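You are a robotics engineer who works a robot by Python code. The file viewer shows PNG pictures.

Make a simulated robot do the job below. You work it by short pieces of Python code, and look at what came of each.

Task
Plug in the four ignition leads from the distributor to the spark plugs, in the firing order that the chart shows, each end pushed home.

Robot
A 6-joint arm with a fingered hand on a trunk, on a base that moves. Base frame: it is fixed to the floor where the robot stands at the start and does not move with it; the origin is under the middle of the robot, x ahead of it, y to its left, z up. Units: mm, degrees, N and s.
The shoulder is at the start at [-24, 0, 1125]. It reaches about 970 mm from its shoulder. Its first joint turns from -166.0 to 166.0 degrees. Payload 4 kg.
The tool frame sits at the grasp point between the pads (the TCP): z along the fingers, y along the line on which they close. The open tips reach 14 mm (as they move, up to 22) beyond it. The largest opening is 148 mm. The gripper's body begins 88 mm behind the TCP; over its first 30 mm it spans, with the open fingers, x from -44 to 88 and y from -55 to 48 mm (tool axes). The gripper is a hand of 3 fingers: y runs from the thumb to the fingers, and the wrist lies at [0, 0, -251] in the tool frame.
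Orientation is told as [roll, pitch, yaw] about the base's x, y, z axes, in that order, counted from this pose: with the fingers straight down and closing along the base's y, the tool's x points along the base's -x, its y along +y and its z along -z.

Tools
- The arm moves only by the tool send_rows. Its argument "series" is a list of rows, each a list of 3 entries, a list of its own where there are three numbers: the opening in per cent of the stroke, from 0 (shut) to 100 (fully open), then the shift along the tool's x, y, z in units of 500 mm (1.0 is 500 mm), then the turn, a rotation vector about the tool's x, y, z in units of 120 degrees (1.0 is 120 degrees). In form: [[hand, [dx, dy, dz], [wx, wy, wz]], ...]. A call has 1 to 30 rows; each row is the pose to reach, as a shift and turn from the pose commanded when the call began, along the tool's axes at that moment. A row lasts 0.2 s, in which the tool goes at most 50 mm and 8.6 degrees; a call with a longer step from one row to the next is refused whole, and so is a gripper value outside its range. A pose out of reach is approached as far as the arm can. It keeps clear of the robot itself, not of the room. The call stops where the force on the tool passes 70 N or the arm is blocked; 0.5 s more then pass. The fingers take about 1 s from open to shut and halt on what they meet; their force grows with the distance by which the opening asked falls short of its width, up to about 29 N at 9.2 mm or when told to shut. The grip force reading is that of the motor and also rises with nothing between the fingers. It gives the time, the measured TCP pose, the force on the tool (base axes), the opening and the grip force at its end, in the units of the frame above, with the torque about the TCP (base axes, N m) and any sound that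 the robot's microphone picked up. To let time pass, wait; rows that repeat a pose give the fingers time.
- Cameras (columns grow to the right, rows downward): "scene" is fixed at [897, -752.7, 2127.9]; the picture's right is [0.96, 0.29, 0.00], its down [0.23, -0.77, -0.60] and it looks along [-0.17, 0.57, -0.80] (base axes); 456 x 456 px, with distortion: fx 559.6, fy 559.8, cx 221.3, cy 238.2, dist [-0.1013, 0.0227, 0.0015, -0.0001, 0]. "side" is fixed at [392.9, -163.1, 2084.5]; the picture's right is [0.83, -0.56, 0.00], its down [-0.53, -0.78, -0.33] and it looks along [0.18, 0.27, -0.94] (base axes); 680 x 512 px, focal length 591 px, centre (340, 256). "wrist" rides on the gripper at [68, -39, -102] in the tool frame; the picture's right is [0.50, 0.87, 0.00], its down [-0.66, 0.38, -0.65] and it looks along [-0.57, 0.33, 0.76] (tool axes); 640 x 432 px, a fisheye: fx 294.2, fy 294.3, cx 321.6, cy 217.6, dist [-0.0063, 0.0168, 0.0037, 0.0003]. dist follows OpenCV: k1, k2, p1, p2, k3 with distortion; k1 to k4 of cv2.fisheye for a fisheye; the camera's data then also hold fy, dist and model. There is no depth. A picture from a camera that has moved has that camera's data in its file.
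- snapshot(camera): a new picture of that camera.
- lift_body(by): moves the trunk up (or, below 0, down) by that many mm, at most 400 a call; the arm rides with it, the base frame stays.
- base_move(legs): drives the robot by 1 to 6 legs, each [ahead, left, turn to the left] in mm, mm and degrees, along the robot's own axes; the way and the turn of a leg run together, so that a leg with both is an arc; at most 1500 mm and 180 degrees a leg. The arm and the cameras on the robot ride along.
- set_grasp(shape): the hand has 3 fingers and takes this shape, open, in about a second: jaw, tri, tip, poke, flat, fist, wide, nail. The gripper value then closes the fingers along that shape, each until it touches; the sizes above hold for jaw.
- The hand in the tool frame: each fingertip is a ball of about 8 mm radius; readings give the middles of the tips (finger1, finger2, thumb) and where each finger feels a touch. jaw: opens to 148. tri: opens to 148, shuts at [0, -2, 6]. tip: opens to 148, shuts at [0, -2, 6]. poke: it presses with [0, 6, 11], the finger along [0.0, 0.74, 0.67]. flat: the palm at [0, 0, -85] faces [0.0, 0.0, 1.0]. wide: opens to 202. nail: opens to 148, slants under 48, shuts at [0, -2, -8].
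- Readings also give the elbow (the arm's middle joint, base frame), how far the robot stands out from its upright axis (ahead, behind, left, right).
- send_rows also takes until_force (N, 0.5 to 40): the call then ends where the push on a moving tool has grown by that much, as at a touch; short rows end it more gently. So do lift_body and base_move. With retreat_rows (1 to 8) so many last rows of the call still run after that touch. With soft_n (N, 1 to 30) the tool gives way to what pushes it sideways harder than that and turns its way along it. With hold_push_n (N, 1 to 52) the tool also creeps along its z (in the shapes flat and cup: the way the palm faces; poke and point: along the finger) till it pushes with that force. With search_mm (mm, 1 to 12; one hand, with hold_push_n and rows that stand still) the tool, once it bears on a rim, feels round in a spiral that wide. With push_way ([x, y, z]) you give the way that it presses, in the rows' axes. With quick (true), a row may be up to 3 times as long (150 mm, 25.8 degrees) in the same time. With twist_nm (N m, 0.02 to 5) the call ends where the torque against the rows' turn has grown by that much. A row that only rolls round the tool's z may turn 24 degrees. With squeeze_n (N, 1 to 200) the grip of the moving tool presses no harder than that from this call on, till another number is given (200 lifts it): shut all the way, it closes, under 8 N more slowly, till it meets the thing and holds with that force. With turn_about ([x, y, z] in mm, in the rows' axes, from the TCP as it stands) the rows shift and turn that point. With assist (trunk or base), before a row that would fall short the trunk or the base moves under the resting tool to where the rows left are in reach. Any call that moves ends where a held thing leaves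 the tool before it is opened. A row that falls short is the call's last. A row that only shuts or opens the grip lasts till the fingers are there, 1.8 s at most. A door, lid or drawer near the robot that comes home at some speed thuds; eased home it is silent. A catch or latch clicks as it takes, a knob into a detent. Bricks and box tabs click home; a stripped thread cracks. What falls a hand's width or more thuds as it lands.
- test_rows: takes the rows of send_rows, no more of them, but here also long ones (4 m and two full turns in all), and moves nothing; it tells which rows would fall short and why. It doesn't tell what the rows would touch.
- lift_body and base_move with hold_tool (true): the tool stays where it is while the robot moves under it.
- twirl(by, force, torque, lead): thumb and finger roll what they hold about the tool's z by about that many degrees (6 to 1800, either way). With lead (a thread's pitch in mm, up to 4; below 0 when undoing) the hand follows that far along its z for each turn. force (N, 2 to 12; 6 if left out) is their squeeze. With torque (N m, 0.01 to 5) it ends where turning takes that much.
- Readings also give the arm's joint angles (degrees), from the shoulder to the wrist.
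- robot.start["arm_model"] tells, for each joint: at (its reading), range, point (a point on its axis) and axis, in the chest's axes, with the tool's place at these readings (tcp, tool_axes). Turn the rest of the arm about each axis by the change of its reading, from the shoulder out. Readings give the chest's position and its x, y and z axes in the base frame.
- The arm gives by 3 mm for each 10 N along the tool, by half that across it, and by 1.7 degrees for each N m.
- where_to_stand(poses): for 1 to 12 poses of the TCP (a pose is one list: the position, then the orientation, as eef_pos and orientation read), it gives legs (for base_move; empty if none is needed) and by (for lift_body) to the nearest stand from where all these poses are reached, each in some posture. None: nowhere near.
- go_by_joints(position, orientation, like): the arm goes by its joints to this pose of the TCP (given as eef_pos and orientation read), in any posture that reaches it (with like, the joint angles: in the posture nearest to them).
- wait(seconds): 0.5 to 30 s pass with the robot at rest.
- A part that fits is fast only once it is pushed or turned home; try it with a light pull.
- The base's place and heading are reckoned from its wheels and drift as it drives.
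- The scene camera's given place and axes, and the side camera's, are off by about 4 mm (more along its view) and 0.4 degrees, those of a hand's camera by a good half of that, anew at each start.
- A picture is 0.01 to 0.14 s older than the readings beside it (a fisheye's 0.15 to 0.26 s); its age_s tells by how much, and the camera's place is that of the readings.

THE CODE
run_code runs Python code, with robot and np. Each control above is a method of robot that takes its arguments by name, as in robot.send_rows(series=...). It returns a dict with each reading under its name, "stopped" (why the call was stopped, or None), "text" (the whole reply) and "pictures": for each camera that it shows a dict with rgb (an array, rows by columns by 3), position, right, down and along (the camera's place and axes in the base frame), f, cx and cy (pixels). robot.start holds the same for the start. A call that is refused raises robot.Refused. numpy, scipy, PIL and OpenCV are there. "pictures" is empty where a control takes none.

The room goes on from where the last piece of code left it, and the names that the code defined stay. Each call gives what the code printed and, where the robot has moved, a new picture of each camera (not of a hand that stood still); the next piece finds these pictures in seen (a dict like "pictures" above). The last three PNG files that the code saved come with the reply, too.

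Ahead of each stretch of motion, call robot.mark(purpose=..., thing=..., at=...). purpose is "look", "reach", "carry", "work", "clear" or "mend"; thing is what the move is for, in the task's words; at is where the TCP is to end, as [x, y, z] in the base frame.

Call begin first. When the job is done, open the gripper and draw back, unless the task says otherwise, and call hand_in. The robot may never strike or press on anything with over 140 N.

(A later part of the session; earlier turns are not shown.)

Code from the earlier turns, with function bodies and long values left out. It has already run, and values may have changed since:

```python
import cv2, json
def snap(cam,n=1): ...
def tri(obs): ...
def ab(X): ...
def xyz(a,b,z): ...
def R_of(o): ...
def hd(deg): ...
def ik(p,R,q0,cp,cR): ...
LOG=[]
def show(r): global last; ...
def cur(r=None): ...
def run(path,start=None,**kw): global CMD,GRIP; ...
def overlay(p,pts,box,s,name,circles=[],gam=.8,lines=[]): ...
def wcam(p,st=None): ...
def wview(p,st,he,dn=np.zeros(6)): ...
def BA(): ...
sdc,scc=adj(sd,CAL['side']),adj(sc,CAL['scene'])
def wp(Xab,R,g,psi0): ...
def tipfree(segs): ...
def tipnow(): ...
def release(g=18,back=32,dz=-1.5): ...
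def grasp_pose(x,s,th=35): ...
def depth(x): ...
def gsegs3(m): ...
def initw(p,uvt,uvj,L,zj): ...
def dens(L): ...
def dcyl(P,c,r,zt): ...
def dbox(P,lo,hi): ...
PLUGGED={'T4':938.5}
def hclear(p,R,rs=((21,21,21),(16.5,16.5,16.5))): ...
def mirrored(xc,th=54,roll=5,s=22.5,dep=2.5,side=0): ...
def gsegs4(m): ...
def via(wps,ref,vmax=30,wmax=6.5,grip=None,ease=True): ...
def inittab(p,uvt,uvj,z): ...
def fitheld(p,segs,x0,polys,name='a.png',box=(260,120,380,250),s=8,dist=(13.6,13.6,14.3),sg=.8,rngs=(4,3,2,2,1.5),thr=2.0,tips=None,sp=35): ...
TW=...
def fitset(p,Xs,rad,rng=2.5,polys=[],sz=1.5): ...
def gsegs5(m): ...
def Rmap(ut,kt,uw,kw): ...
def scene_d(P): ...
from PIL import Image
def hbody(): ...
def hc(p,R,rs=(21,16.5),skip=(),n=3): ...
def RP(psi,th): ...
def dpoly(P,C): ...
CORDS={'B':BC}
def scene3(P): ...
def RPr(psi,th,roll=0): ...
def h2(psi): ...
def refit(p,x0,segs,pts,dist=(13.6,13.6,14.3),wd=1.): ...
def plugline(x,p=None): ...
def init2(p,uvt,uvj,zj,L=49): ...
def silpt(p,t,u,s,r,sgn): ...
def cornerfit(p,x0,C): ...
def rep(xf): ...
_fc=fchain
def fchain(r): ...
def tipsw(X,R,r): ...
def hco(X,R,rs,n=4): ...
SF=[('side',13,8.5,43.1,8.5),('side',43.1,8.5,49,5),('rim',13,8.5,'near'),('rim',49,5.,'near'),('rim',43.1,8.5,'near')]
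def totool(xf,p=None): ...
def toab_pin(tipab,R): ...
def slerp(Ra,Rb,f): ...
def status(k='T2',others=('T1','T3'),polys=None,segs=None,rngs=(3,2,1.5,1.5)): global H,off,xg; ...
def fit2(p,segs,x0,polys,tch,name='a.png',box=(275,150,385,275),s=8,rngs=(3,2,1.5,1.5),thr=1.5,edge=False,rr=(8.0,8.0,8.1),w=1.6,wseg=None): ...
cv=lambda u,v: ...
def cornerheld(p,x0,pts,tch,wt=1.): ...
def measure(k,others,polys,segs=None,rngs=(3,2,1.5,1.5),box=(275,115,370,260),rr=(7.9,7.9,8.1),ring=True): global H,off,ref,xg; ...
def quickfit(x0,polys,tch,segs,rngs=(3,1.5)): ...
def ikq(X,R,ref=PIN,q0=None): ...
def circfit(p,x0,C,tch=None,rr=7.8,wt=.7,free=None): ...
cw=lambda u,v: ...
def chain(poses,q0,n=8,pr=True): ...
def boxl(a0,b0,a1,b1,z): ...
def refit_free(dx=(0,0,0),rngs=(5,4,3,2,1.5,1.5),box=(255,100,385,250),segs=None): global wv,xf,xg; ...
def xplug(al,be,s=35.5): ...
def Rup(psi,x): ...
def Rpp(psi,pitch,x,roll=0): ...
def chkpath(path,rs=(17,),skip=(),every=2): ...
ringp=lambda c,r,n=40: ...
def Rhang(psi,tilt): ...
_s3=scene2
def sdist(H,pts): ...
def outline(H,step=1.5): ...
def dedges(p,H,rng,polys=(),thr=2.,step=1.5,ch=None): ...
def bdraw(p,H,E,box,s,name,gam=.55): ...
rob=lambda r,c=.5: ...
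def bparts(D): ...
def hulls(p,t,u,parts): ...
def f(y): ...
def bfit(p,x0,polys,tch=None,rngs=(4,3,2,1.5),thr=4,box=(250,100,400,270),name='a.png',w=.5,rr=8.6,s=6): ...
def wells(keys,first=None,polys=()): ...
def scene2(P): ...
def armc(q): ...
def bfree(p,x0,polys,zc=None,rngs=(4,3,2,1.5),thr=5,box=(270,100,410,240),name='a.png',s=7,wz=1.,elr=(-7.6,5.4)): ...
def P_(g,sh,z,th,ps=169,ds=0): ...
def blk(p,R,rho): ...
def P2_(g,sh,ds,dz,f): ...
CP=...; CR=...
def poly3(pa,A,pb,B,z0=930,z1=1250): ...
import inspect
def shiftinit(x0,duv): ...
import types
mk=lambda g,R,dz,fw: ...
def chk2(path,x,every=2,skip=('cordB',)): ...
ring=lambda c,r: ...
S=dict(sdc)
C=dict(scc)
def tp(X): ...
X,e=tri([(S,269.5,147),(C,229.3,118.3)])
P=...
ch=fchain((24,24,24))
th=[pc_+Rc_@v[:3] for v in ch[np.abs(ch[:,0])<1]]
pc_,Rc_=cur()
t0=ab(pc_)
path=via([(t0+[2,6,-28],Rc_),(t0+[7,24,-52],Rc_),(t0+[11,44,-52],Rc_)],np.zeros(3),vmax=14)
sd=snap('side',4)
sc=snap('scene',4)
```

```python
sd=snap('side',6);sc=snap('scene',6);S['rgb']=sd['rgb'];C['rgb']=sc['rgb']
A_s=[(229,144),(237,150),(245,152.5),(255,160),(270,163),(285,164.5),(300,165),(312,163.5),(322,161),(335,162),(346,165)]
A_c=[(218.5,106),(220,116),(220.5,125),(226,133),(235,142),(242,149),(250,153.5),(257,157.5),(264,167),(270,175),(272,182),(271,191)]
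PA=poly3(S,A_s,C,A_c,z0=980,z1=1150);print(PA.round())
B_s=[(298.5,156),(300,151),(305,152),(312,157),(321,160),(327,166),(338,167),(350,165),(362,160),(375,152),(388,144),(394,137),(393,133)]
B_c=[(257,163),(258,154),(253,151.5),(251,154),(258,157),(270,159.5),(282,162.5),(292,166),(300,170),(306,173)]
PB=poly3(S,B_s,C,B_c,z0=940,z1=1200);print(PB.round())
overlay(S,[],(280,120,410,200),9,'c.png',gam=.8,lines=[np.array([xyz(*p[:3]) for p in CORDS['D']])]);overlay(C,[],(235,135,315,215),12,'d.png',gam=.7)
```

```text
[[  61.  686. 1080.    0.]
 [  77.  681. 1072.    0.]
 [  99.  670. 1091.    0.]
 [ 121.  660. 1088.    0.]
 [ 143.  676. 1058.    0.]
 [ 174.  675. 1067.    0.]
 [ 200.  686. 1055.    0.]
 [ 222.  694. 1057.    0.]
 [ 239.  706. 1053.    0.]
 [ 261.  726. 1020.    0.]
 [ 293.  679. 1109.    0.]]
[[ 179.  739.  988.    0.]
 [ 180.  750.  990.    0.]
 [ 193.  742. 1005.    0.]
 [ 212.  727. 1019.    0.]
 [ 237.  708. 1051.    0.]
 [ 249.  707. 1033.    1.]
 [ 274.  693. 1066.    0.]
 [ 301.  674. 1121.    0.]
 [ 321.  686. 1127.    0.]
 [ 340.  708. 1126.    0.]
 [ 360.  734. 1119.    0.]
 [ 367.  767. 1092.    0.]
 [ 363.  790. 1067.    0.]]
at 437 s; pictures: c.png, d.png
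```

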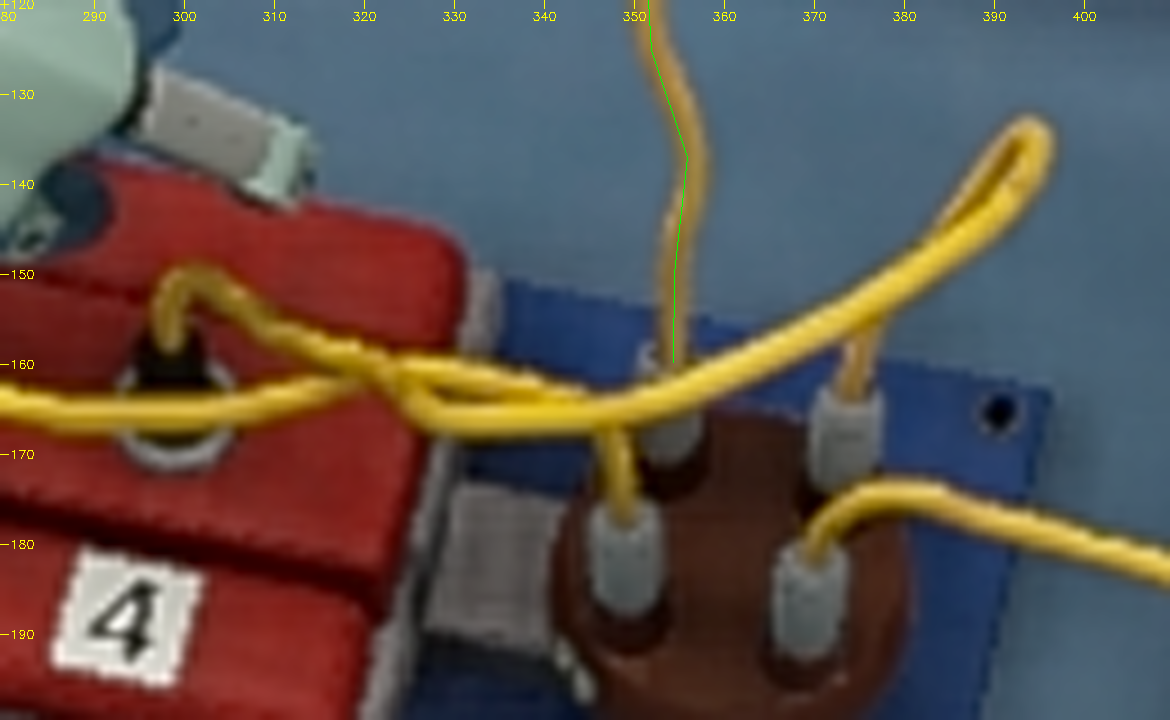

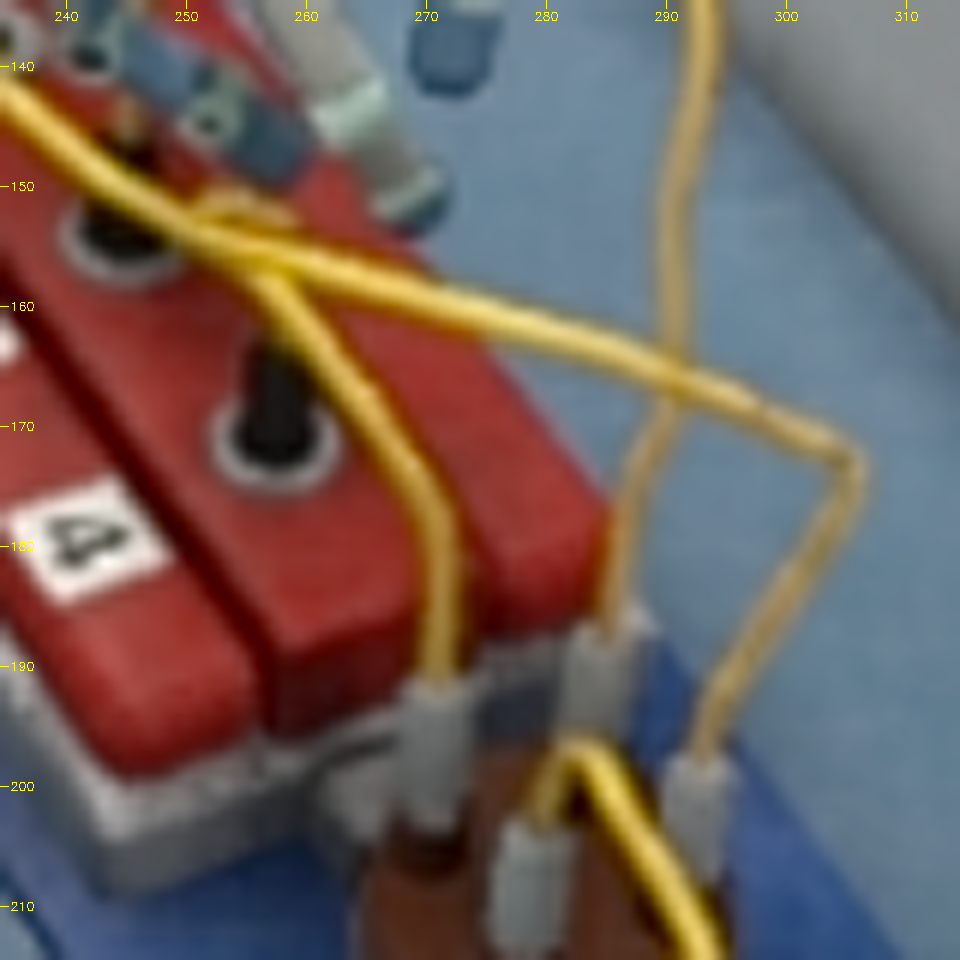

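```python
CORDS['A']=np.array([(-71,761,938),(-68,757,975),(-58,748,1008),(-38,735,1035),(-11,720,1052),(38,700,1062),(90,683,1066),(143,676,1063),(200,686,1057),(238,704,1048),(265,724,1020),(286,736,980),(290,740,938)],float)
CORDS['B']=np.array([(169,762,938),(172,758,968),(181,748,992),(195,740,1010),(213,726,1030),(238,706,1057),(270,686,1092),(301,676,1120),(321,686,1127),(340,708,1126),(360,734,1119),(367,767,1092),(363,790,1067),(348,788,1000),(334,784,938)],float)
def dpoly(P,L):
    L=np.array(L,float);a,b=L[:-1],L[1:];d=b-a;t=np.clip(((P[:,None]-a)*d).sum(2)/(d*d).sum(1),0,1)
    return np.linalg.norm(P[:,None]-(a+t[...,None]*d),axis=2).min(1)
tt=np.linspace(0,2*np.pi,24,endpoint=False);LEDGE=np.c_[48*np.cos(tt),48*np.sin(tt),np.full(24,-100.)]
CAMP=np.array([(68,-39,-104),(55,-32,-112),(42,-24,-118.)])
def hooks(p,R,rs=(24,)):
    o={}
    Q=np.vstack([fchain((r,r,r)) for r in rs])
    for k,L in CORDS.items():
        o[k]=(round(dpoly(ab(p+LEDGE@R.T),L).min()-4),round(dpoly(ab(p+CAMP@R.T),L).min()-24),round((dpoly(ab(p+Q[:,:3]@R.T),L)-Q[:,3]).min()-4))
    return {k:v for k,v in o.items() if min(v)<60}
pc_,Rc_=cur();t0=ab(pc_);print(hooks(pc_,Rc_))
path=via([((157,770,1025),Rc_),((152,755,1065),Rc_),((150,738,1110),Rc_),((150,705,1150),Rc_)],np.zeros(3),vmax=22)
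for g,p,R in path:print(ab(p).round(),hooks(p,R))
```

```text
{'A': (23, 45, 36), 'D': (0, 11, 7), 'B': (67, 117, 17)}
[ 160.  781. 1004.] {'A': (20, 43, 31), 'D': (-1, 17, 6), 'B': (72, 122, 16)}
[ 157.  771. 1022.] {'A': (24, 41, 23), 'D': (10, 31, 5), 'B': (86, 135, 19)}
[ 155.  764. 1041.] {'A': (38, 47, 17), 'D': (26, 44, 1), 'B': (101, 150, 27)}
[ 152.  757. 1060.] {'A': (56, 59, 13), 'D': (45, 56, -4), 'B': (116, 164, 40)}
[ 151.  750. 1080.] {'A': (75, 74, 16), 'D': (65, 71, -5), 'B': (130, 179, 53)}
[ 150.  743. 1100.] {'A': (95, 90, 29), 'D': (85, 87, 9)}
[ 150.  733. 1118.] {'A': (115, 107, 37), 'D': (104, 103, 21)}
[ 150.  721. 1135.] {'A': (133, 122, 48), 'D': (123, 120, 38)}
[ 150.  710. 1145.] {'A': (145, 132, 55), 'D': (137, 133, 52)}
[ 150.  705. 1150.] {'A': (151, 137, 58), 'D': (143, 139, 59)}
at 437 s; pictures: none, as the robot has not moved
```

```python
path=via([((165,768,1025),Rc_),((168,750,1062),Rc_),((168,733,1105),Rc_),((172,700,1150),Rc_)],np.zeros(3),vmax=22)
for g,p,R in path:print(ab(p).round(),hooks(p,R))
robot.mark(purpose='clear',thing='the plugged-in leads',at=list(map(float,path[-1][1])))
r=run(path)
snap('wrist');wv=wcam(snap('wrist',4));sd=snap('side',8);sc=snap('scene',8)
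Image.fromarray(wv['rgb']).resize((1280,864),Image.LANCZOS).save('w.png')
old_sd=np.array(Image.open('s1.png').resize((680,512),Image.LANCZOS));old_sc=np.array(Image.open('s2.png').resize((456,456),Image.LANCZOS))
def pair(a,b,box,s,gam=.6):
    f=lambda im:cv2.resize((255*(im[box[1]:box[3],box[0]:box[2]]/255.)**gam).astype(np.uint8),None,fx=s,fy=s,interpolation=cv2.INTER_CUBIC)
    return np.hstack([f(a),f(b)])
Image.fromarray(np.vstack([pair(old_sd,sd['rgb'],(335,155,385,200),12),pair(old_sc,sc['rgb'],(255,180,305,225),12)])).save('c.png')
Image.fromarray(np.vstack([pair(old_sd,sd['rgb'],(172,118,222,163),12),pair(old_sc,sc['rgb'],(198,95,248,140),12)])).save('d.png')
```

```text
[ 162.  781. 1003.] {'A': (20, 43, 31), 'D': (0, 15, 8), 'B': (70, 119, 16)}
[ 164.  772. 1019.] {'A': (22, 41, 23), 'D': (10, 26, 11), 'B': (79, 128, 16)}
[ 166.  763. 1035.] {'A': (33, 44, 18), 'D': (22, 35, 11), 'B': (89, 137, 19)}
[ 168.  755. 1052.] {'A': (48, 52, 12), 'D': (38, 45, 11), 'B': (99, 147, 25)}
[ 168.  747. 1069.] {'A': (65, 63, 9), 'D': (56, 57, 8), 'B': (110, 159, 35)}
[ 168.  741. 1087.] {'A': (83, 78, 19), 'D': (73, 71, 10), 'B': (122, 171, 46)}
[ 168.  733. 1104.] {'A': (101, 93, 29), 'D': (88, 86, 22), 'B': (135, 182, 57)}
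[ 169.  724. 1120.] {'A': (118, 107, 37), 'D': (104, 101, 35)}
[ 170.  713. 1135.] {'A': (135, 121, 48), 'D': (121, 117, 48)}
[ 171.  704. 1145.] {'A': (146, 131, 55), 'D': (132, 128, 57)}
[ 172.  700. 1150.] {'A': (152, 135, 59)}
stop None | ab [ 174.8  699.6 1150. ] o [28.6, 1.0, -88.6] F [-0.1  0.4  0.4] T [0.0, -0.04, -0.01] w 33.7 gf 0.0 
 tips [[20.6, 12.1, 6.4], [-20.3, 12.8, 6.6], [-0.7, -23.9, 5.8]] q [-4.5, 1.0, 0.0, 107.9, -28.7, 46.3, 64.2]
  ["joints allow a turn about the tool's z of: [100.0, -230.0]", 'stops so far: 1, the hardest at 77 N']
at 440 s; pictures: scene, wrist, side, w.png, c.png, d.png
```

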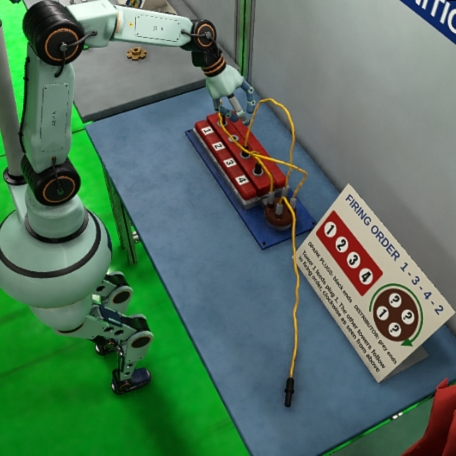

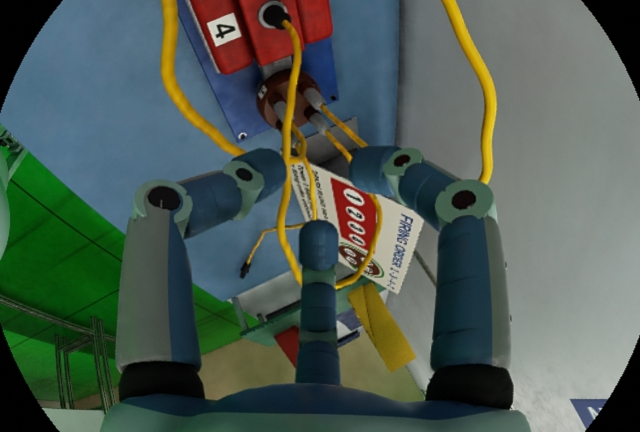

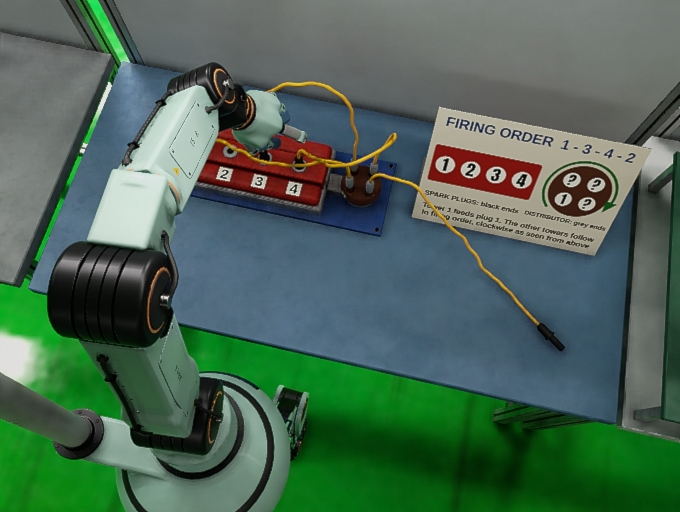

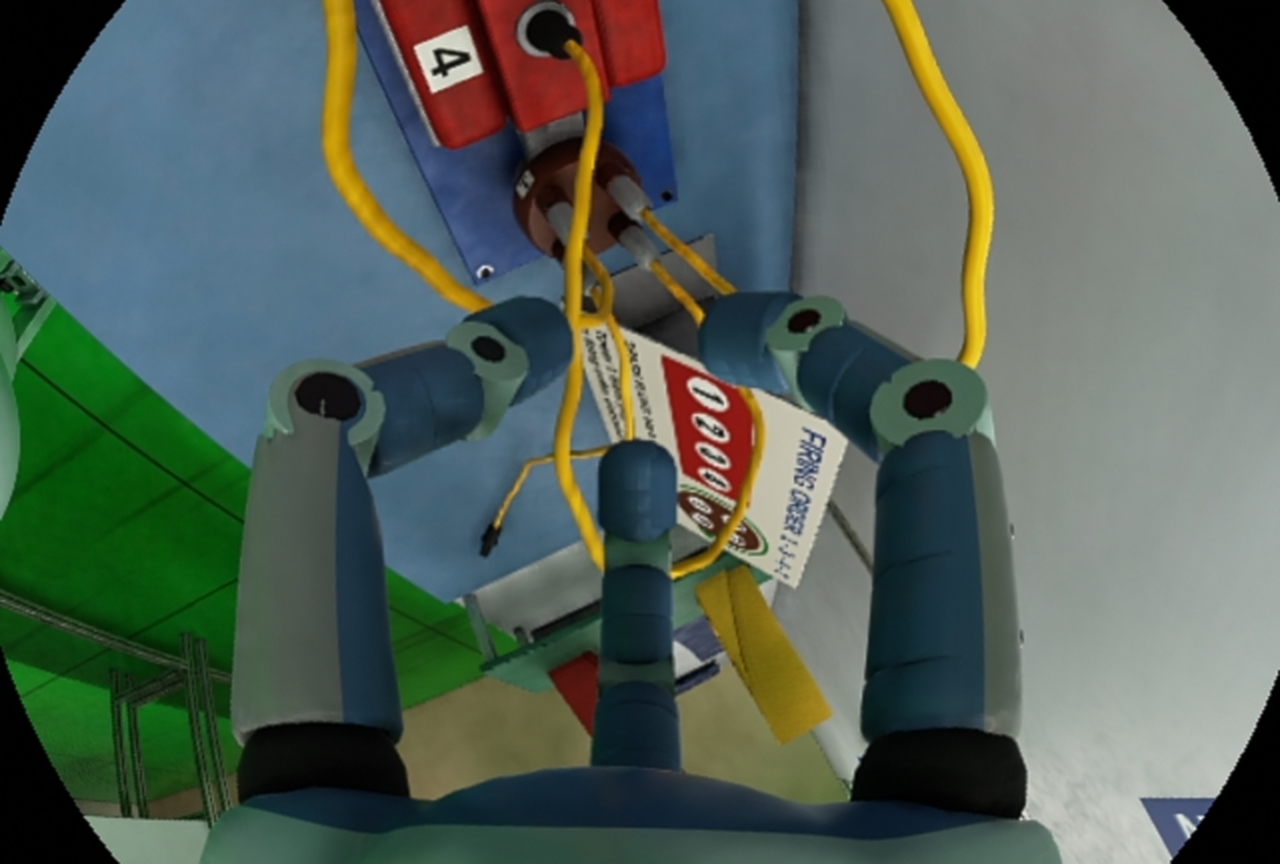

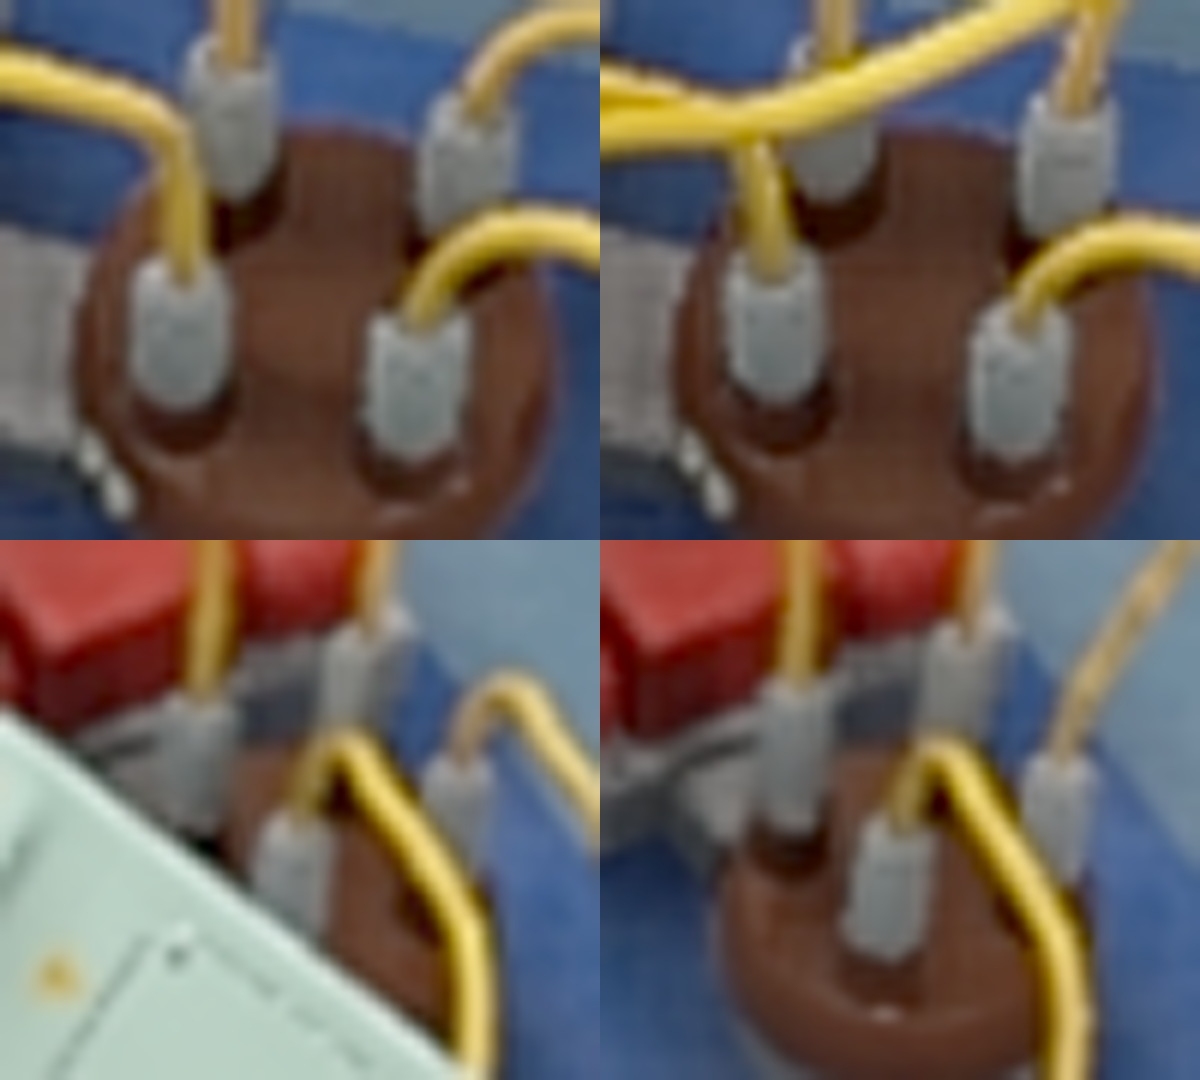

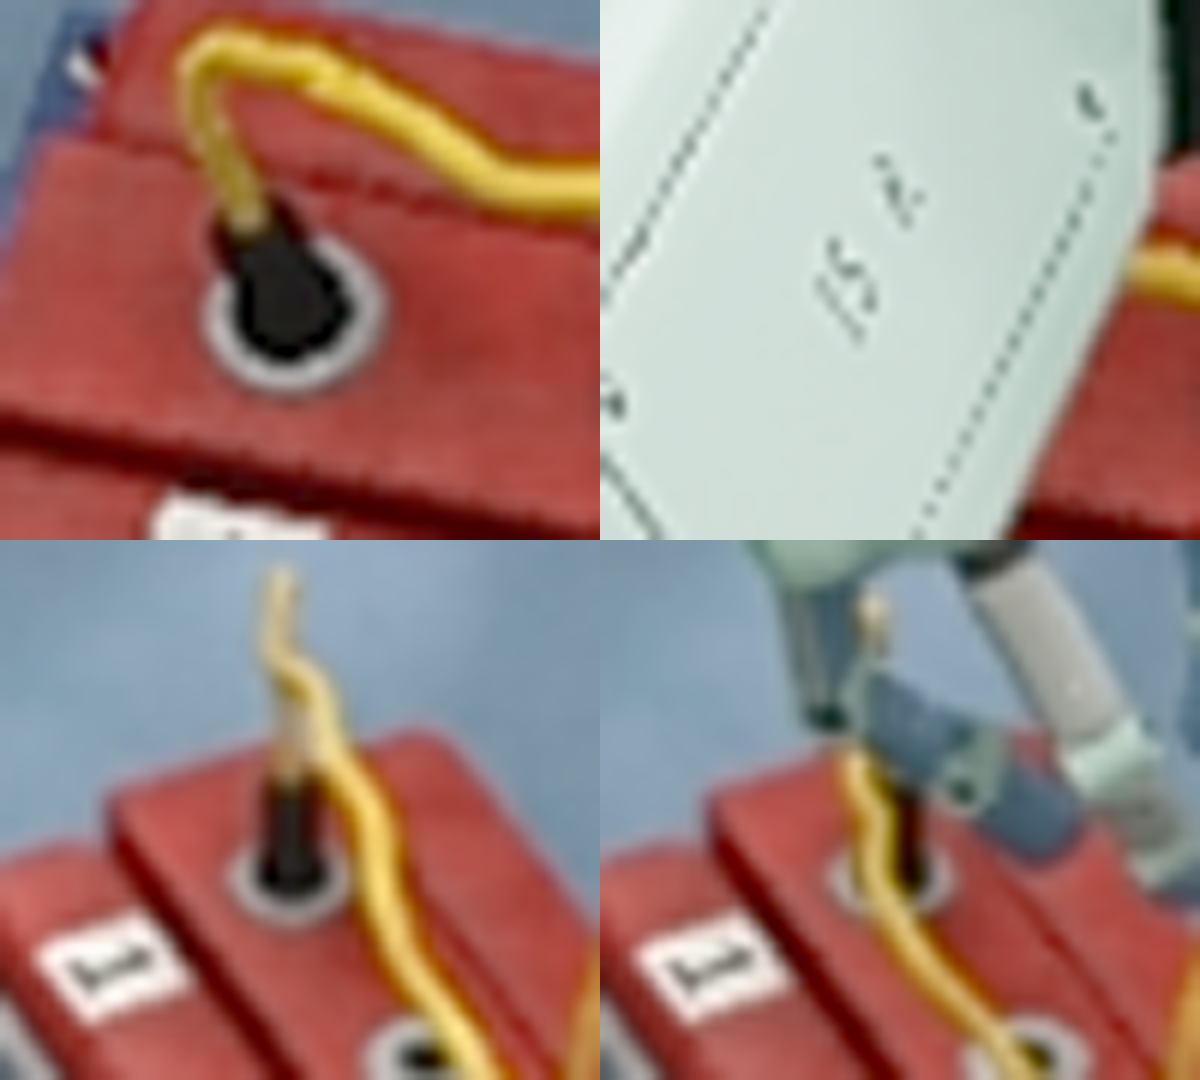

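```python
for i,l in enumerate(LOG):
    if 305<l.get('time_s',0)<330:
        R=R_of(l['orientation']);z=ab(R[:,2]);y=ab(R[:,1])
        print(i,l['time_s'],ab(l['eef_pos']).round(1),l['orientation'],'F',ab(l['ft_force']).round(1),l['gripper_width'],l['joint angles'],'tilt',round(np.degrees(np.arccos(-z[2])),1),'wrist heading',round(np.degrees(np.arctan2(-z[1],-z[0]))%360),'thumb heading',round(np.degrees(np.arctan2(-y[1],-y[0]))%360),l.get('heard'))
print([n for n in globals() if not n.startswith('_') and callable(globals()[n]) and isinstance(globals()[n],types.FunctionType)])
overlay(wv,[],(245,60,345,160),10,'b.png',gam=.5)
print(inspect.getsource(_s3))
```

```text
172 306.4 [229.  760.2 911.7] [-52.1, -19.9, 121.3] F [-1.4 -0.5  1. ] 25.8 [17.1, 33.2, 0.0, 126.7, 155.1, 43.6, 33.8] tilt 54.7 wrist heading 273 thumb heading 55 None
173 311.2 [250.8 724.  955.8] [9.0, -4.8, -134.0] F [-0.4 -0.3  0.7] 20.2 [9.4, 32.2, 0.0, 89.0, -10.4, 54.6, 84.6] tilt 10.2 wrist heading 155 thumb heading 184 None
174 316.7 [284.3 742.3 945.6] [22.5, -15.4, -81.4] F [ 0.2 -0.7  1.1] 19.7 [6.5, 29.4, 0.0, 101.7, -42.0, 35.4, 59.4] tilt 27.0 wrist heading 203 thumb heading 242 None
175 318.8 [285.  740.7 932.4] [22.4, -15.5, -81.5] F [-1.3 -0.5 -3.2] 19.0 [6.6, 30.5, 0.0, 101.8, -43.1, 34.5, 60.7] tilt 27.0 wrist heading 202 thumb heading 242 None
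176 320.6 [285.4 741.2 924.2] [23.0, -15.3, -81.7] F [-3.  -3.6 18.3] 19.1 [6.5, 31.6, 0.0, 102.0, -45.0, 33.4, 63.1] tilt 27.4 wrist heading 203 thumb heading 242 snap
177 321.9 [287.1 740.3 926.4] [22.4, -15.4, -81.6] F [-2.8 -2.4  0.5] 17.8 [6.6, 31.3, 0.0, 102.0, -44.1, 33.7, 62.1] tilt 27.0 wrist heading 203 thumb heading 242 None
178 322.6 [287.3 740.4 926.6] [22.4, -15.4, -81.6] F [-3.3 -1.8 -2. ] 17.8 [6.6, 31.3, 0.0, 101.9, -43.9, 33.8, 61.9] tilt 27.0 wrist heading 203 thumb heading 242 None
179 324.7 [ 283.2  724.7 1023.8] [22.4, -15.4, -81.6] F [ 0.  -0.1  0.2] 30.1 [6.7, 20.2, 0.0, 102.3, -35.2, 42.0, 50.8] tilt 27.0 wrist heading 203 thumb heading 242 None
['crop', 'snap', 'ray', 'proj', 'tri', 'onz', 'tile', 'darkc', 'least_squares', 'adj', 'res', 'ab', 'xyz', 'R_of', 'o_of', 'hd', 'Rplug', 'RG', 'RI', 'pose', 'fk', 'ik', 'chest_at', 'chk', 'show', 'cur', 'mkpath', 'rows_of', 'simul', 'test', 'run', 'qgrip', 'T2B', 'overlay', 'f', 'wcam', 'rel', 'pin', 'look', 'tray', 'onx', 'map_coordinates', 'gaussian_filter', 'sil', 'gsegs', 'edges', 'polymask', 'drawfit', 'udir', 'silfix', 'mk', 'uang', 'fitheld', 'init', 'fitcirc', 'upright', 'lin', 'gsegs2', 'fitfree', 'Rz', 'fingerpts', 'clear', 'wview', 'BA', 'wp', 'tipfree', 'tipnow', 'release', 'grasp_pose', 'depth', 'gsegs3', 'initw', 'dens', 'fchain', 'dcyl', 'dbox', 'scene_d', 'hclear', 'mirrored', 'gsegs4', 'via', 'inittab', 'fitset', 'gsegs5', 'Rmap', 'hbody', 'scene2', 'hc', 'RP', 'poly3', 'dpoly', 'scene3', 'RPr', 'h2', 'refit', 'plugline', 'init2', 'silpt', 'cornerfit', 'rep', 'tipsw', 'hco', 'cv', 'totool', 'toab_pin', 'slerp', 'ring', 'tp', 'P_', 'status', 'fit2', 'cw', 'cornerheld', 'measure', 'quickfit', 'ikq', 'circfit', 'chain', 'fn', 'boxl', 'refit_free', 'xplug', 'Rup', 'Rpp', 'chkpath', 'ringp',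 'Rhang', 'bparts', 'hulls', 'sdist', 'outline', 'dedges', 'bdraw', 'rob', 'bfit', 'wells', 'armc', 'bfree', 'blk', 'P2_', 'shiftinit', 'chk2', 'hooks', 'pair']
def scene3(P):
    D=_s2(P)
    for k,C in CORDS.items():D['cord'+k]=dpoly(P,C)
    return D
at 440 s; pictures: b.png
```

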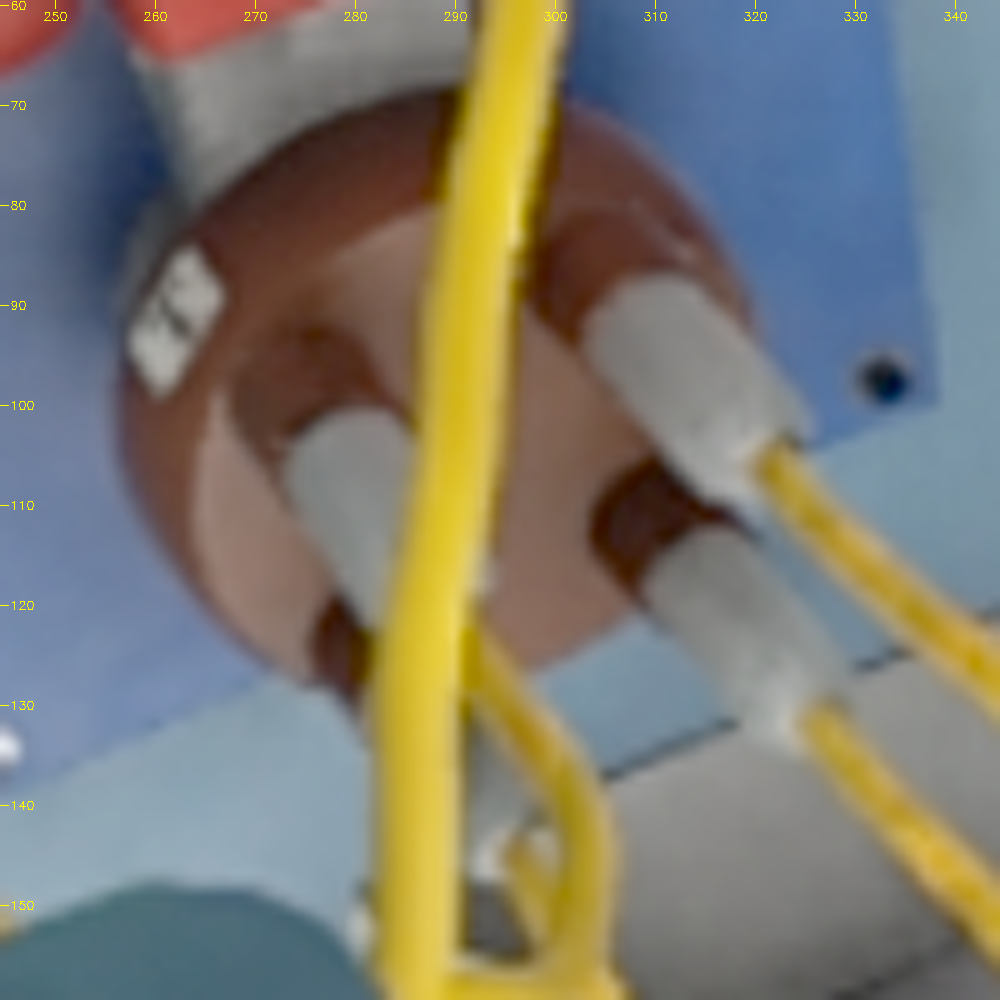

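```python
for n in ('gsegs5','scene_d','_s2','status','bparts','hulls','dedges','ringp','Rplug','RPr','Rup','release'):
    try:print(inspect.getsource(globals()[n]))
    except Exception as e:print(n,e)
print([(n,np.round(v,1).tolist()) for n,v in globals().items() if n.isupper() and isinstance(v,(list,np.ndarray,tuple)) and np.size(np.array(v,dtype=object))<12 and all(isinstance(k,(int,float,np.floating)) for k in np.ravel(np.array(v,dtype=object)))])
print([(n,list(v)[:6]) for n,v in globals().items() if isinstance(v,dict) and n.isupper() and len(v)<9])
```

```text
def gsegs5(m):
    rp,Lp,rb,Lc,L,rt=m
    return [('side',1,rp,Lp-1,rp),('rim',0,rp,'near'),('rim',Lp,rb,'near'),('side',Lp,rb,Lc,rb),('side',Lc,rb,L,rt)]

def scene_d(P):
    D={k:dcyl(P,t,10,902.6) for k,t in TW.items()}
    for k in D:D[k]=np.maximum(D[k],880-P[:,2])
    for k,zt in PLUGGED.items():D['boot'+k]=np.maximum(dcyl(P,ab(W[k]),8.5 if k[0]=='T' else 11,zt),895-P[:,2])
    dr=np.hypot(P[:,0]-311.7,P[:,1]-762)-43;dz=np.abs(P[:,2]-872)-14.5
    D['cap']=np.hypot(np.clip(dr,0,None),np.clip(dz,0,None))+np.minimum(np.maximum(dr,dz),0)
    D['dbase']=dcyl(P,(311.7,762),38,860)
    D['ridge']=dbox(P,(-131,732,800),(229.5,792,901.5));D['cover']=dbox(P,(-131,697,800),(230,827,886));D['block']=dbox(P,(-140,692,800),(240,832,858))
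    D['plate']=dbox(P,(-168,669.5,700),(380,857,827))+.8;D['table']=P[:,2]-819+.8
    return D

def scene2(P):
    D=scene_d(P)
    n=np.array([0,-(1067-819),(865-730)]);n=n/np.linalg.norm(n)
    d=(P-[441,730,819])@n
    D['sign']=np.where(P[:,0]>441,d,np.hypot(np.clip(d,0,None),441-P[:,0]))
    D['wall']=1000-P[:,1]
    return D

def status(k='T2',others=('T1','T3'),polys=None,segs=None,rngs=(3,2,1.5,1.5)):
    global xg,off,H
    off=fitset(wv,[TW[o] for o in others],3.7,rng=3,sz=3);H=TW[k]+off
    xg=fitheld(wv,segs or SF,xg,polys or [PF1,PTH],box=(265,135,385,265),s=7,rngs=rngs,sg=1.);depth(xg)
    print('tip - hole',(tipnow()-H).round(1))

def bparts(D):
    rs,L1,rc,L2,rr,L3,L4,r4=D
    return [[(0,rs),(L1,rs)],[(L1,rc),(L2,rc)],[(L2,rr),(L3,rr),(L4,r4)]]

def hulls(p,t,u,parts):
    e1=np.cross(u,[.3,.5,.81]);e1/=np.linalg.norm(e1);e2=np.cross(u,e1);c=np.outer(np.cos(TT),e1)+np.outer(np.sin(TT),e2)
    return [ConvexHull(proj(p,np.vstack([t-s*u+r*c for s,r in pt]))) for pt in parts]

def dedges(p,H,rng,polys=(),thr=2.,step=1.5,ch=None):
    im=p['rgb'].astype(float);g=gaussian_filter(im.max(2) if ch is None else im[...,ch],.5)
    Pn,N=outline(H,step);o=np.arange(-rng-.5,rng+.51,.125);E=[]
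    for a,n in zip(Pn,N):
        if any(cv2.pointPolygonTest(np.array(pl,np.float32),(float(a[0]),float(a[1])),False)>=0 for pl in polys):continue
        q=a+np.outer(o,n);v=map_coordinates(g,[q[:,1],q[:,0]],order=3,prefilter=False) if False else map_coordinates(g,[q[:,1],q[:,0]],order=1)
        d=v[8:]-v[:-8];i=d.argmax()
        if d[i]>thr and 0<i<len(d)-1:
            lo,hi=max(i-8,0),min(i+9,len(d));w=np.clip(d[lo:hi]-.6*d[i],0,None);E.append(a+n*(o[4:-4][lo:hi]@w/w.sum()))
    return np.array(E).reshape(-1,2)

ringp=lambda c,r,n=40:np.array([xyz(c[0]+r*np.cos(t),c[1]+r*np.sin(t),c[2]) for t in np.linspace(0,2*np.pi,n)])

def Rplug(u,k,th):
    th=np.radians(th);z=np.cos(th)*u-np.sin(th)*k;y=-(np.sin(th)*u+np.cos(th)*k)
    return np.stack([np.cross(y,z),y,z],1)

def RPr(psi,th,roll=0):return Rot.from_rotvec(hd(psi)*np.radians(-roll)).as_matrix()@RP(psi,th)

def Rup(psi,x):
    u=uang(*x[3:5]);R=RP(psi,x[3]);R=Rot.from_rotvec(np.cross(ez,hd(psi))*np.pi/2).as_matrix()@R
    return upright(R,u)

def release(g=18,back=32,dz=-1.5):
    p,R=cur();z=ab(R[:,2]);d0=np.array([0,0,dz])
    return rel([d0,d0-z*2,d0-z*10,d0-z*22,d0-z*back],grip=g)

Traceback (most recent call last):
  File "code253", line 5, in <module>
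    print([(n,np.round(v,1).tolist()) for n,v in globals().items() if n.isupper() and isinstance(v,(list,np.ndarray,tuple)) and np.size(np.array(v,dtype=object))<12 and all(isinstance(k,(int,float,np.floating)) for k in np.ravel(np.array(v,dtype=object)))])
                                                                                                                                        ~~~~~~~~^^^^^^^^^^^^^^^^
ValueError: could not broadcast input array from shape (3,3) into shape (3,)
at 440 s; pictures: none, as the robot has not moved
```

```python
for n,v in list(globals().items()):
    try:
        a=np.array(v,float)
        if a.shape==(6,) and 3<a[0]<8 and 30<a[4]<70:print(n,a.round(1))
    except Exception:pass
print(SF,TW,PLUGGED)
Ls=[]
for k,t in TW.items():
    Ls+=[ringp(np.r_[t[:2],902.6],10),ringp(np.r_[t[:2],902.6],8.3),ringp(np.r_[t[:2],887],10),ringp(np.r_[t[:2],938],5)]
overlay(wv,[],(245,60,345,160),10,'b.png',gam=.5,lines=Ls)
```

```text
GM [ 3.5 13.   8.5 43.1 49.   5. ]
[('side', 13, 8.5, 43.1, 8.5), ('side', 43.1, 8.5, 49, 5), ('rim', 13, 8.5, 'near'), ('rim', 49, 5.0, 'near'), ('rim', 43.1, 8.5, 'near')] {'T1': array([289.7, 740. , 902.6]), 'T3': array([289.7, 784.1, 902.6]), 'T4': array([333.8, 784.3, 902.6]), 'T2': array([333.8, 740.2, 902.6])} {'T4': 938.5, 'T2': 938.5, 'T3': 938.5, 'T1': 938.5, 'P1': 938, 'P3': 938}
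at 440 s; pictures: b.png
```

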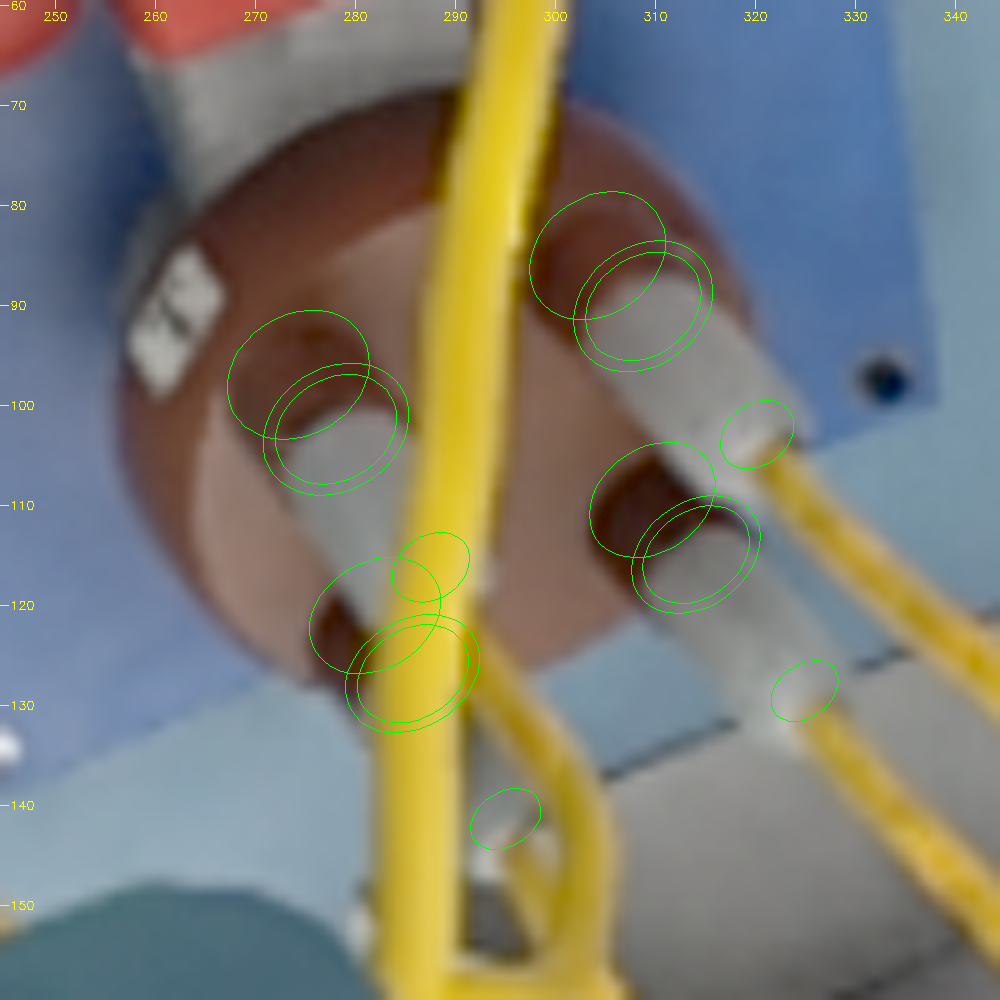

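```python
PLUGGED['P4']=938;PLUGGED['T1']=943
CORDS['A'][-1,2]=943
def Rv(psi,al):return Rpp(psi,90,np.array([0,0,0,al,0.]))
FC=np.array([0,7.3,4.5])
def gpose(T,psi,al,zf,d=2.5,back=0,up=0):
    R=Rv(psi,al);X=np.r_[T[:2],zf+up]-ab(hd(psi))*(d-back);return xyz(*X)-R@FC,R
T1=TW['T1'];q0=np.array(last['joint angles'])
for al in (34,41):
    q=q0.copy()
    for psi in (200,215,225,235,245,255,270,285,300):
        p,R=gpose(T1,psi,al,929);q,e=ik(p,R,q,CP,CR)
        print(al,psi,q[4:].round(),round(e,1),[(k,round(d)) for k,d,_ in hc(p,R,rs=(22,15),skip=('bootT1','T1'),n=3)],hooks(p,R,rs=(22,15)).get('A'),armc(q))
```

```text
34 200 [-58.  38. 116.] 0.0 [('cordB', -30), ('cordA', -17), ('bootT3', 0)] (13, 48, 6) ('cordA', 27)
34 215 [-70.  27. 114.] 0.0 [('cordA', -31), ('cordB', -16), ('bootT3', 5)] (15, 31, 6) ('cordA', 31)
34 225 [-81.  20. 115.] 0.0 [('cordA', -16), ('cordB', -7), ('bootT3', 10)] (14, 22, 6) ('cordA', 42)
34 235 [-98.  13. 121.] 0.0 [('cordA', -6), ('cordB', -3), ('bootT2', 5)] (11, 18, 6) ('cordB', 54)
34 245 [-131.    7.  143.] 0.0 [('cordA', -9), ('bootT2', 1), ('cordB', 4)] (6, 21, 6) ('cordB', 50)
34 255 [-164.    5.  166.] 9.1 [('cordA', -2), ('bootT2', -1), ('cordC', 6)] (1, 28, 6) ('cordB', 46)
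34 270 [-75. -14.  59.] 0.0 [('bootT2', -1), ('cordC', 0), ('cordA', 8)] (5, 42, 6) ('cordB', 37)
34 285 [-97. -24.  64.] 0.0 [('cordC', 2), ('bootT2', 3), ('cordA', 10)] (17, 55, 6) ('cordB', 35)
34 300 [-111.  -34.   63.] 0.0 [('cordC', 9), ('bootT2', 9), ('cordA', 10)] (25, 67, 6) ('cordB', 36)
41 200 [-69.  41. 129.] 0.0 [('cordA', -20), ('cordB', -19), ('bootT3', 1)] (2, 58, 6) ('cordA', 5)
41 215 [-88.  31. 133.] 0.0 [('cordA', -20), ('cordB', -9), ('bootT3', 7)] (3, 41, 6) ('cordA', 16)
41 225 [-105.   26.  140.] 0.0 [('cordA', -8), ('cordB', -2), ('bootT3', 10)] (3, 34, 6) ('cordA', 34)
41 235 [-127.   21.  151.] 0.0 [('cordA', -2), ('cordB', 6), ('bootT2', 7)] (1, 32, 6) ('cordA', 53)
41 245 [-156.   18.  168.] 0.0 [('cordA', 2), ('bootT2', 3), ('cordC', 10)] (-1, 35, 6) ('cordB', 68)
41 255 [-164.   16.  168.] 15.9 [('bootT2', 0), ('cordC', 7), ('cordA', 8)] (5, 43, 6) ('cordB', 65)
41 270 [-164.    9.  155.] 47.1 [('bootT2', -1), ('cordC', 3), ('cordA', 10)] (16, 57, 6) ('cordB', 54)
41 285 [-77. -30.  43.] 0.0 [('cordC', -2), ('bootT2', 2), ('cordA', 10)] (27, 68, 6) ('cordB', 58)
41 300 [-98. -39.  48.] 0.0 [('cordC', 3), ('bootT2', 8), ('cordA', 10)] (36, 78, 6) ('cordB', 61)
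at 440 s; pictures: none, as the robot has not moved
```

```python
for al in (28,34,40):
    q=np.array([10,35,0,95,65,35,-110.])
    for psi in (295,305,315,325,335):
        p,R=gpose(T1,psi,al,926);q,e=ik(p,R,q,CP,CR)
        print(al,psi,q[4:].round(),round(e,1),[(k,round(d),w) for k,d,w in hc(p,R,rs=(21,15),skip=('bootT1','T1'),n=3)],hooks(p,R,rs=(21,15)),armc(q))
```

```text
28 295 [ 57.  29. -99.] 0.0 [('cordB', 2, [0, 32, -200]), ('bootT2', 8, [-30, 17, -8]), ('cordC', 10, [-40, 23, -48])] {'A': (14, 53, 7), 'D': (57, 119, 22), 'B': (36, 56, 15), 'C': (27, 93, 6)} ('cordB', 17)
28 305 [  53.   36. -105.] 0.0 [('cordB', 4, [0, 32, -200]), ('cordA', 11, [-19, 11, -5]), ('bootT2', 12, [-26, 15, -17])] {'A': (19, 60, 7), 'D': (54, 119, 17), 'B': (41, 63, 11), 'C': (19, 84, 11)} ('cordB', 17)
28 315 [  49.   42. -110.] 0.0 [('cordB', 5, [0, 32, -200]), ('bootT3', 8, [-30, 17, -8]), ('cordC', 11, [-33, -19, -98])] {'A': (23, 66, 7), 'D': (51, 118, 12), 'B': (39, 69, 10), 'C': (9, 73, 16)} ('cordB', 20)
28 325 [  44.   48. -115.] 0.0 [('cordC', 1, [-33, -19, -98]), ('bootT3', 3, [-30, 17, -8]), ('cordB', 5, [0, 32, -200])] {'A': (27, 70, 7), 'D': (47, 116, 7), 'B': (31, 76, 12), 'C': (2, 62, 15)} ('cordB', 20)
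28 335 [  40.   55. -120.] 0.0 [('cordC', -1, [-19, -33, -98]), ('bootT3', -1, [-30, 17, -8]), ('bootT2', 1, [0, -34, -8])] {'A': (31, 73, 7), 'D': (42, 113, 3), 'B': (21, 83, 17), 'C': (2, 49, 8)} ('cordB', 19)
34 295 [  74.   31. -117.] 0.0 [('cordC', 5, [-40, 23, -48]), ('bootT2', 6, [-30, 17, -8]), ('cordA', 11, [-19, 11, -5])] {'A': (22, 64, 7), 'D': (68, 127, 22), 'B': (43, 70, 19), 'C': (28, 95, 1)} ('cordB', 36)
34 305 [  65.   38. -118.] 0.0 [('cordC', 9, [-37, 22, -58]), ('bootT2', 9, [-26, 15, -17]), ('cordA', 11, [-19, 11, -5])] {'A': (27, 70, 7), 'D': (65, 127, 19), 'B': (48, 76, 13), 'C': (16, 85, 5)} ('cordB', 36)
34 315 [  58.   44. -120.] 0.0 [('cordC', 7, [-38, 0, -98]), ('bootT3', 10, [-30, 17, -8]), ('cordA', 11, [-19, 11, -5])] {'A': (32, 74, 7), 'D': (62, 126, 14), 'B': (45, 83, 9), 'C': (6, 74, 9)} ('cordB', 39)
34 325 [  52.   51. -123.] 0.0 [('cordC', -1, [-33, -19, -98]), ('bootT3', 5, [-30, 17, -8]), ('bootT2', 7, [0, -28, -8])] {'A': (36, 78, 7), 'D': (57, 123, 9), 'B': (35, 89, 10), 'C': (1, 62, 11)} ('cordB', 39)
34 335 [  46.   58. -126.] 0.0 [('cordC', -4, [-33, -19, -98]), ('bootT3', 0, [-30, 17, -8]), ('bootT2', 1, [0, -34, -8])] {'A': (39, 80, 7), 'D': (51, 120, 4), 'B': (25, 96, 13), 'C': (8, 47, 11)} ('cordB', 36)
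40 295 [  87.   35. -131.] 0.0 [('cordC', 1, [-42, 25, -48]), ('bootT2', 5, [-26, 15, -17]), ('cap', 11, [0, -23, 4])] {'A': (31, 74, 7), 'D': (78, 135, 22), 'B': (50, 83, 21), 'C': (29, 98, -3)} ('cordB', 57)
40 305 [  76.   41. -129.] 0.0 [('cordC', 4, [-39, 23, -58]), ('bootT2', 7, [-26, 15, -17]), ('cap', 11, [0, -23, 4])] {'A': (37, 79, 7), 'D': (75, 134, 19), 'B': (56, 89, 15), 'C': (18, 88, 0)} ('cordB', 58)
40 315 [  66.   48. -129.] 0.0 [('cordC', 5, [-38, 0, -98]), ('bootT3', 11, [-20, 11, 4]), ('bootT2', 11, [-26, 15, -17])] {'A': (41, 82, 7), 'D': (72, 132, 15), 'B': (52, 96, 10), 'C': (3, 76, 2)} ('cordB', 60)
40 325 [  58.   55. -129.] 0.0 [('cordC', -6, [-38, 0, -98]), ('bootT3', 6, [-30, 17, -8]), ('T2', 7, [0, -34, -8])] {'A': (45, 85, 8), 'D': (67, 130, 10), 'B': (40, 102, 8), 'C': (3, 63, 2)} ('cordB', 60)
40 335 [  52.   62. -131.] 0.0 [('cordC', -5, [-33, -19, -112]), ('bootT2', 1, [0, -34, -8]), ('T2', 1, [0, -34, -8])] {'A': (48, 86, 8), 'D': (61, 126, 6), 'B': (29, 105, 10), 'C': (15, 48, 6)} ('cordB', 56)
at 440 s; pictures: none, as the robot has not moved
```

```python
pg,Rg=gpose(T1,306,33,929)
G=ab(pg);h=ab(hd(306));print(G)
wps=[((205,640,1148),Rv(248,20),22),((262,600,1105),Rv(282,18),22),((318,635,1020),Rv(304,27),21),(G+h*42+[0,0,38],Rg,21),(G+h*6+[0,0,24],Rg,21)]
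path=via(wps,np.zeros(3),vmax=28,wmax=6.5)
q=np.array(last['joint angles'])
for g,p,R in path:
    q2,e=ik(p,R,q,CP,CR);print(ab(p).round(),q2.round(),round(abs(q2-q).max()),round(e,1),[(k,round(d)) for k,d,_ in hc(p,R,rs=(23,),n=2)],armc(q2));q=q2
```

```text
[293.3 735.1 928.8]
[ 178.  692. 1150.] [ -4.  -0.   0. 109. -27.  46.  60.] 4 0.0 [('cordA', 64), ('cordD', 74)] ('cordD', 256)
[ 186.  672. 1150.] [ -0.  -3.   0. 112. -21.  44.  48.] 12 0.0 [('cordA', 70), ('cordB', 76)] ('cordD', 265)
[ 194.  655. 1149.] [  3.  -5.   0. 114. -14.  44.  35.] 13 0.0 [('cordB', 73), ('cordA', 79)] ('cordB', 272)
[ 203.  642. 1148.] [  7.  -6.   0. 114.  -7.  45.  22.] 13 0.0 [('cordB', 70), ('cordA', 83)] ('cordB', 268)
[ 212.  632. 1146.] [ 10.  -8.   0. 116.  -2.  45.  10.] 12 0.0 [('cordB', 67), ('cordA', 85)] ('cordB', 264)
[ 222.  622. 1141.] [ 13.  -8.   0. 118.   3.  44.  -3.] 12 0.0 [('cordB', 64), ('cordA', 87)] ('cordB', 259)
[ 232.  613. 1134.] [ 17.  -9.   0. 119.   8.  44. -15.] 13 0.0 [('cordB', 59), ('cordA', 88)] ('cordB', 252)
[ 242.  606. 1125.] [ 20.  -8.   0. 120.  13.  44. -28.] 13 0.0 [('cordB', 54), ('cordA', 88)] ('cordB', 243)
[ 253.  601. 1114.] [ 24.  -7.   0. 121.  17.  44. -40.] 12 0.0 [('cordB', 50), ('cordA', 89)] ('cordB', 233)
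[ 264.  600. 1103.] [ 27.  -5.   0. 121.  21.  44. -52.] 12 0.0 [('cordB', 46), ('cordA', 90)] ('cordB', 221)
[ 280.  604. 1085.] [ 31.  -1.   0. 121.  28.  43. -66.] 15 0.0 [('cordB', 40), ('cordA', 89)] ('cordB', 205)
[ 296.  611. 1066.] [ 34.   3.   0. 120.  35.  43. -79.] 13 0.0 [('cordB', 40), ('cordA', 87)] ('cordB', 188)
[ 309.  620. 1046.] [ 36.   7.   0. 119.  40.  43. -90.] 11 0.0 [('cordB', 47), ('cordA', 85)] ('cordB', 170)
[ 318.  632. 1025.] [  37.   12.    0.  117.   45.   44. -101.] 11 0.0 [('cordB', 47), ('cordC', 81)] ('cordB', 152)
[ 318.  648. 1005.] [  37.   16.    0.  115.   49.   43. -107.] 6 0.0 [('cordB', 37), ('cordC', 60)] ('cordB', 132)
[318. 668. 988.] [  36.   20.    0.  113.   53.   42. -111.] 4 0.0 [('cordB', 33), ('cordC', 37)] ('cordB', 112)
[318. 689. 974.] [  35.   24.    0.  110.   56.   42. -113.] 4 0.0 [('cordC', 17), ('cordB', 31)] ('cordB', 93)
[314. 711. 961.] [  34.   27.    0.  107.   58.   42. -114.] 3 0.0 [('cordC', 3), ('bootT2', 17)] ('cordB', 73)
[303. 724. 955.] [  32.   28.    0.  106.   59.   40. -113.] 2 0.0 [('cordA', 10), ('bootT1', 11)] ('cordB', 55)
[297. 730. 953.] [  31.   29.    0.  106.   59.   40. -113.] 1 0.0 [('bootT1', 9), ('cordA', 11)] ('cordB', 46)
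at 440 s; pictures: none, as the robot has not moved
```

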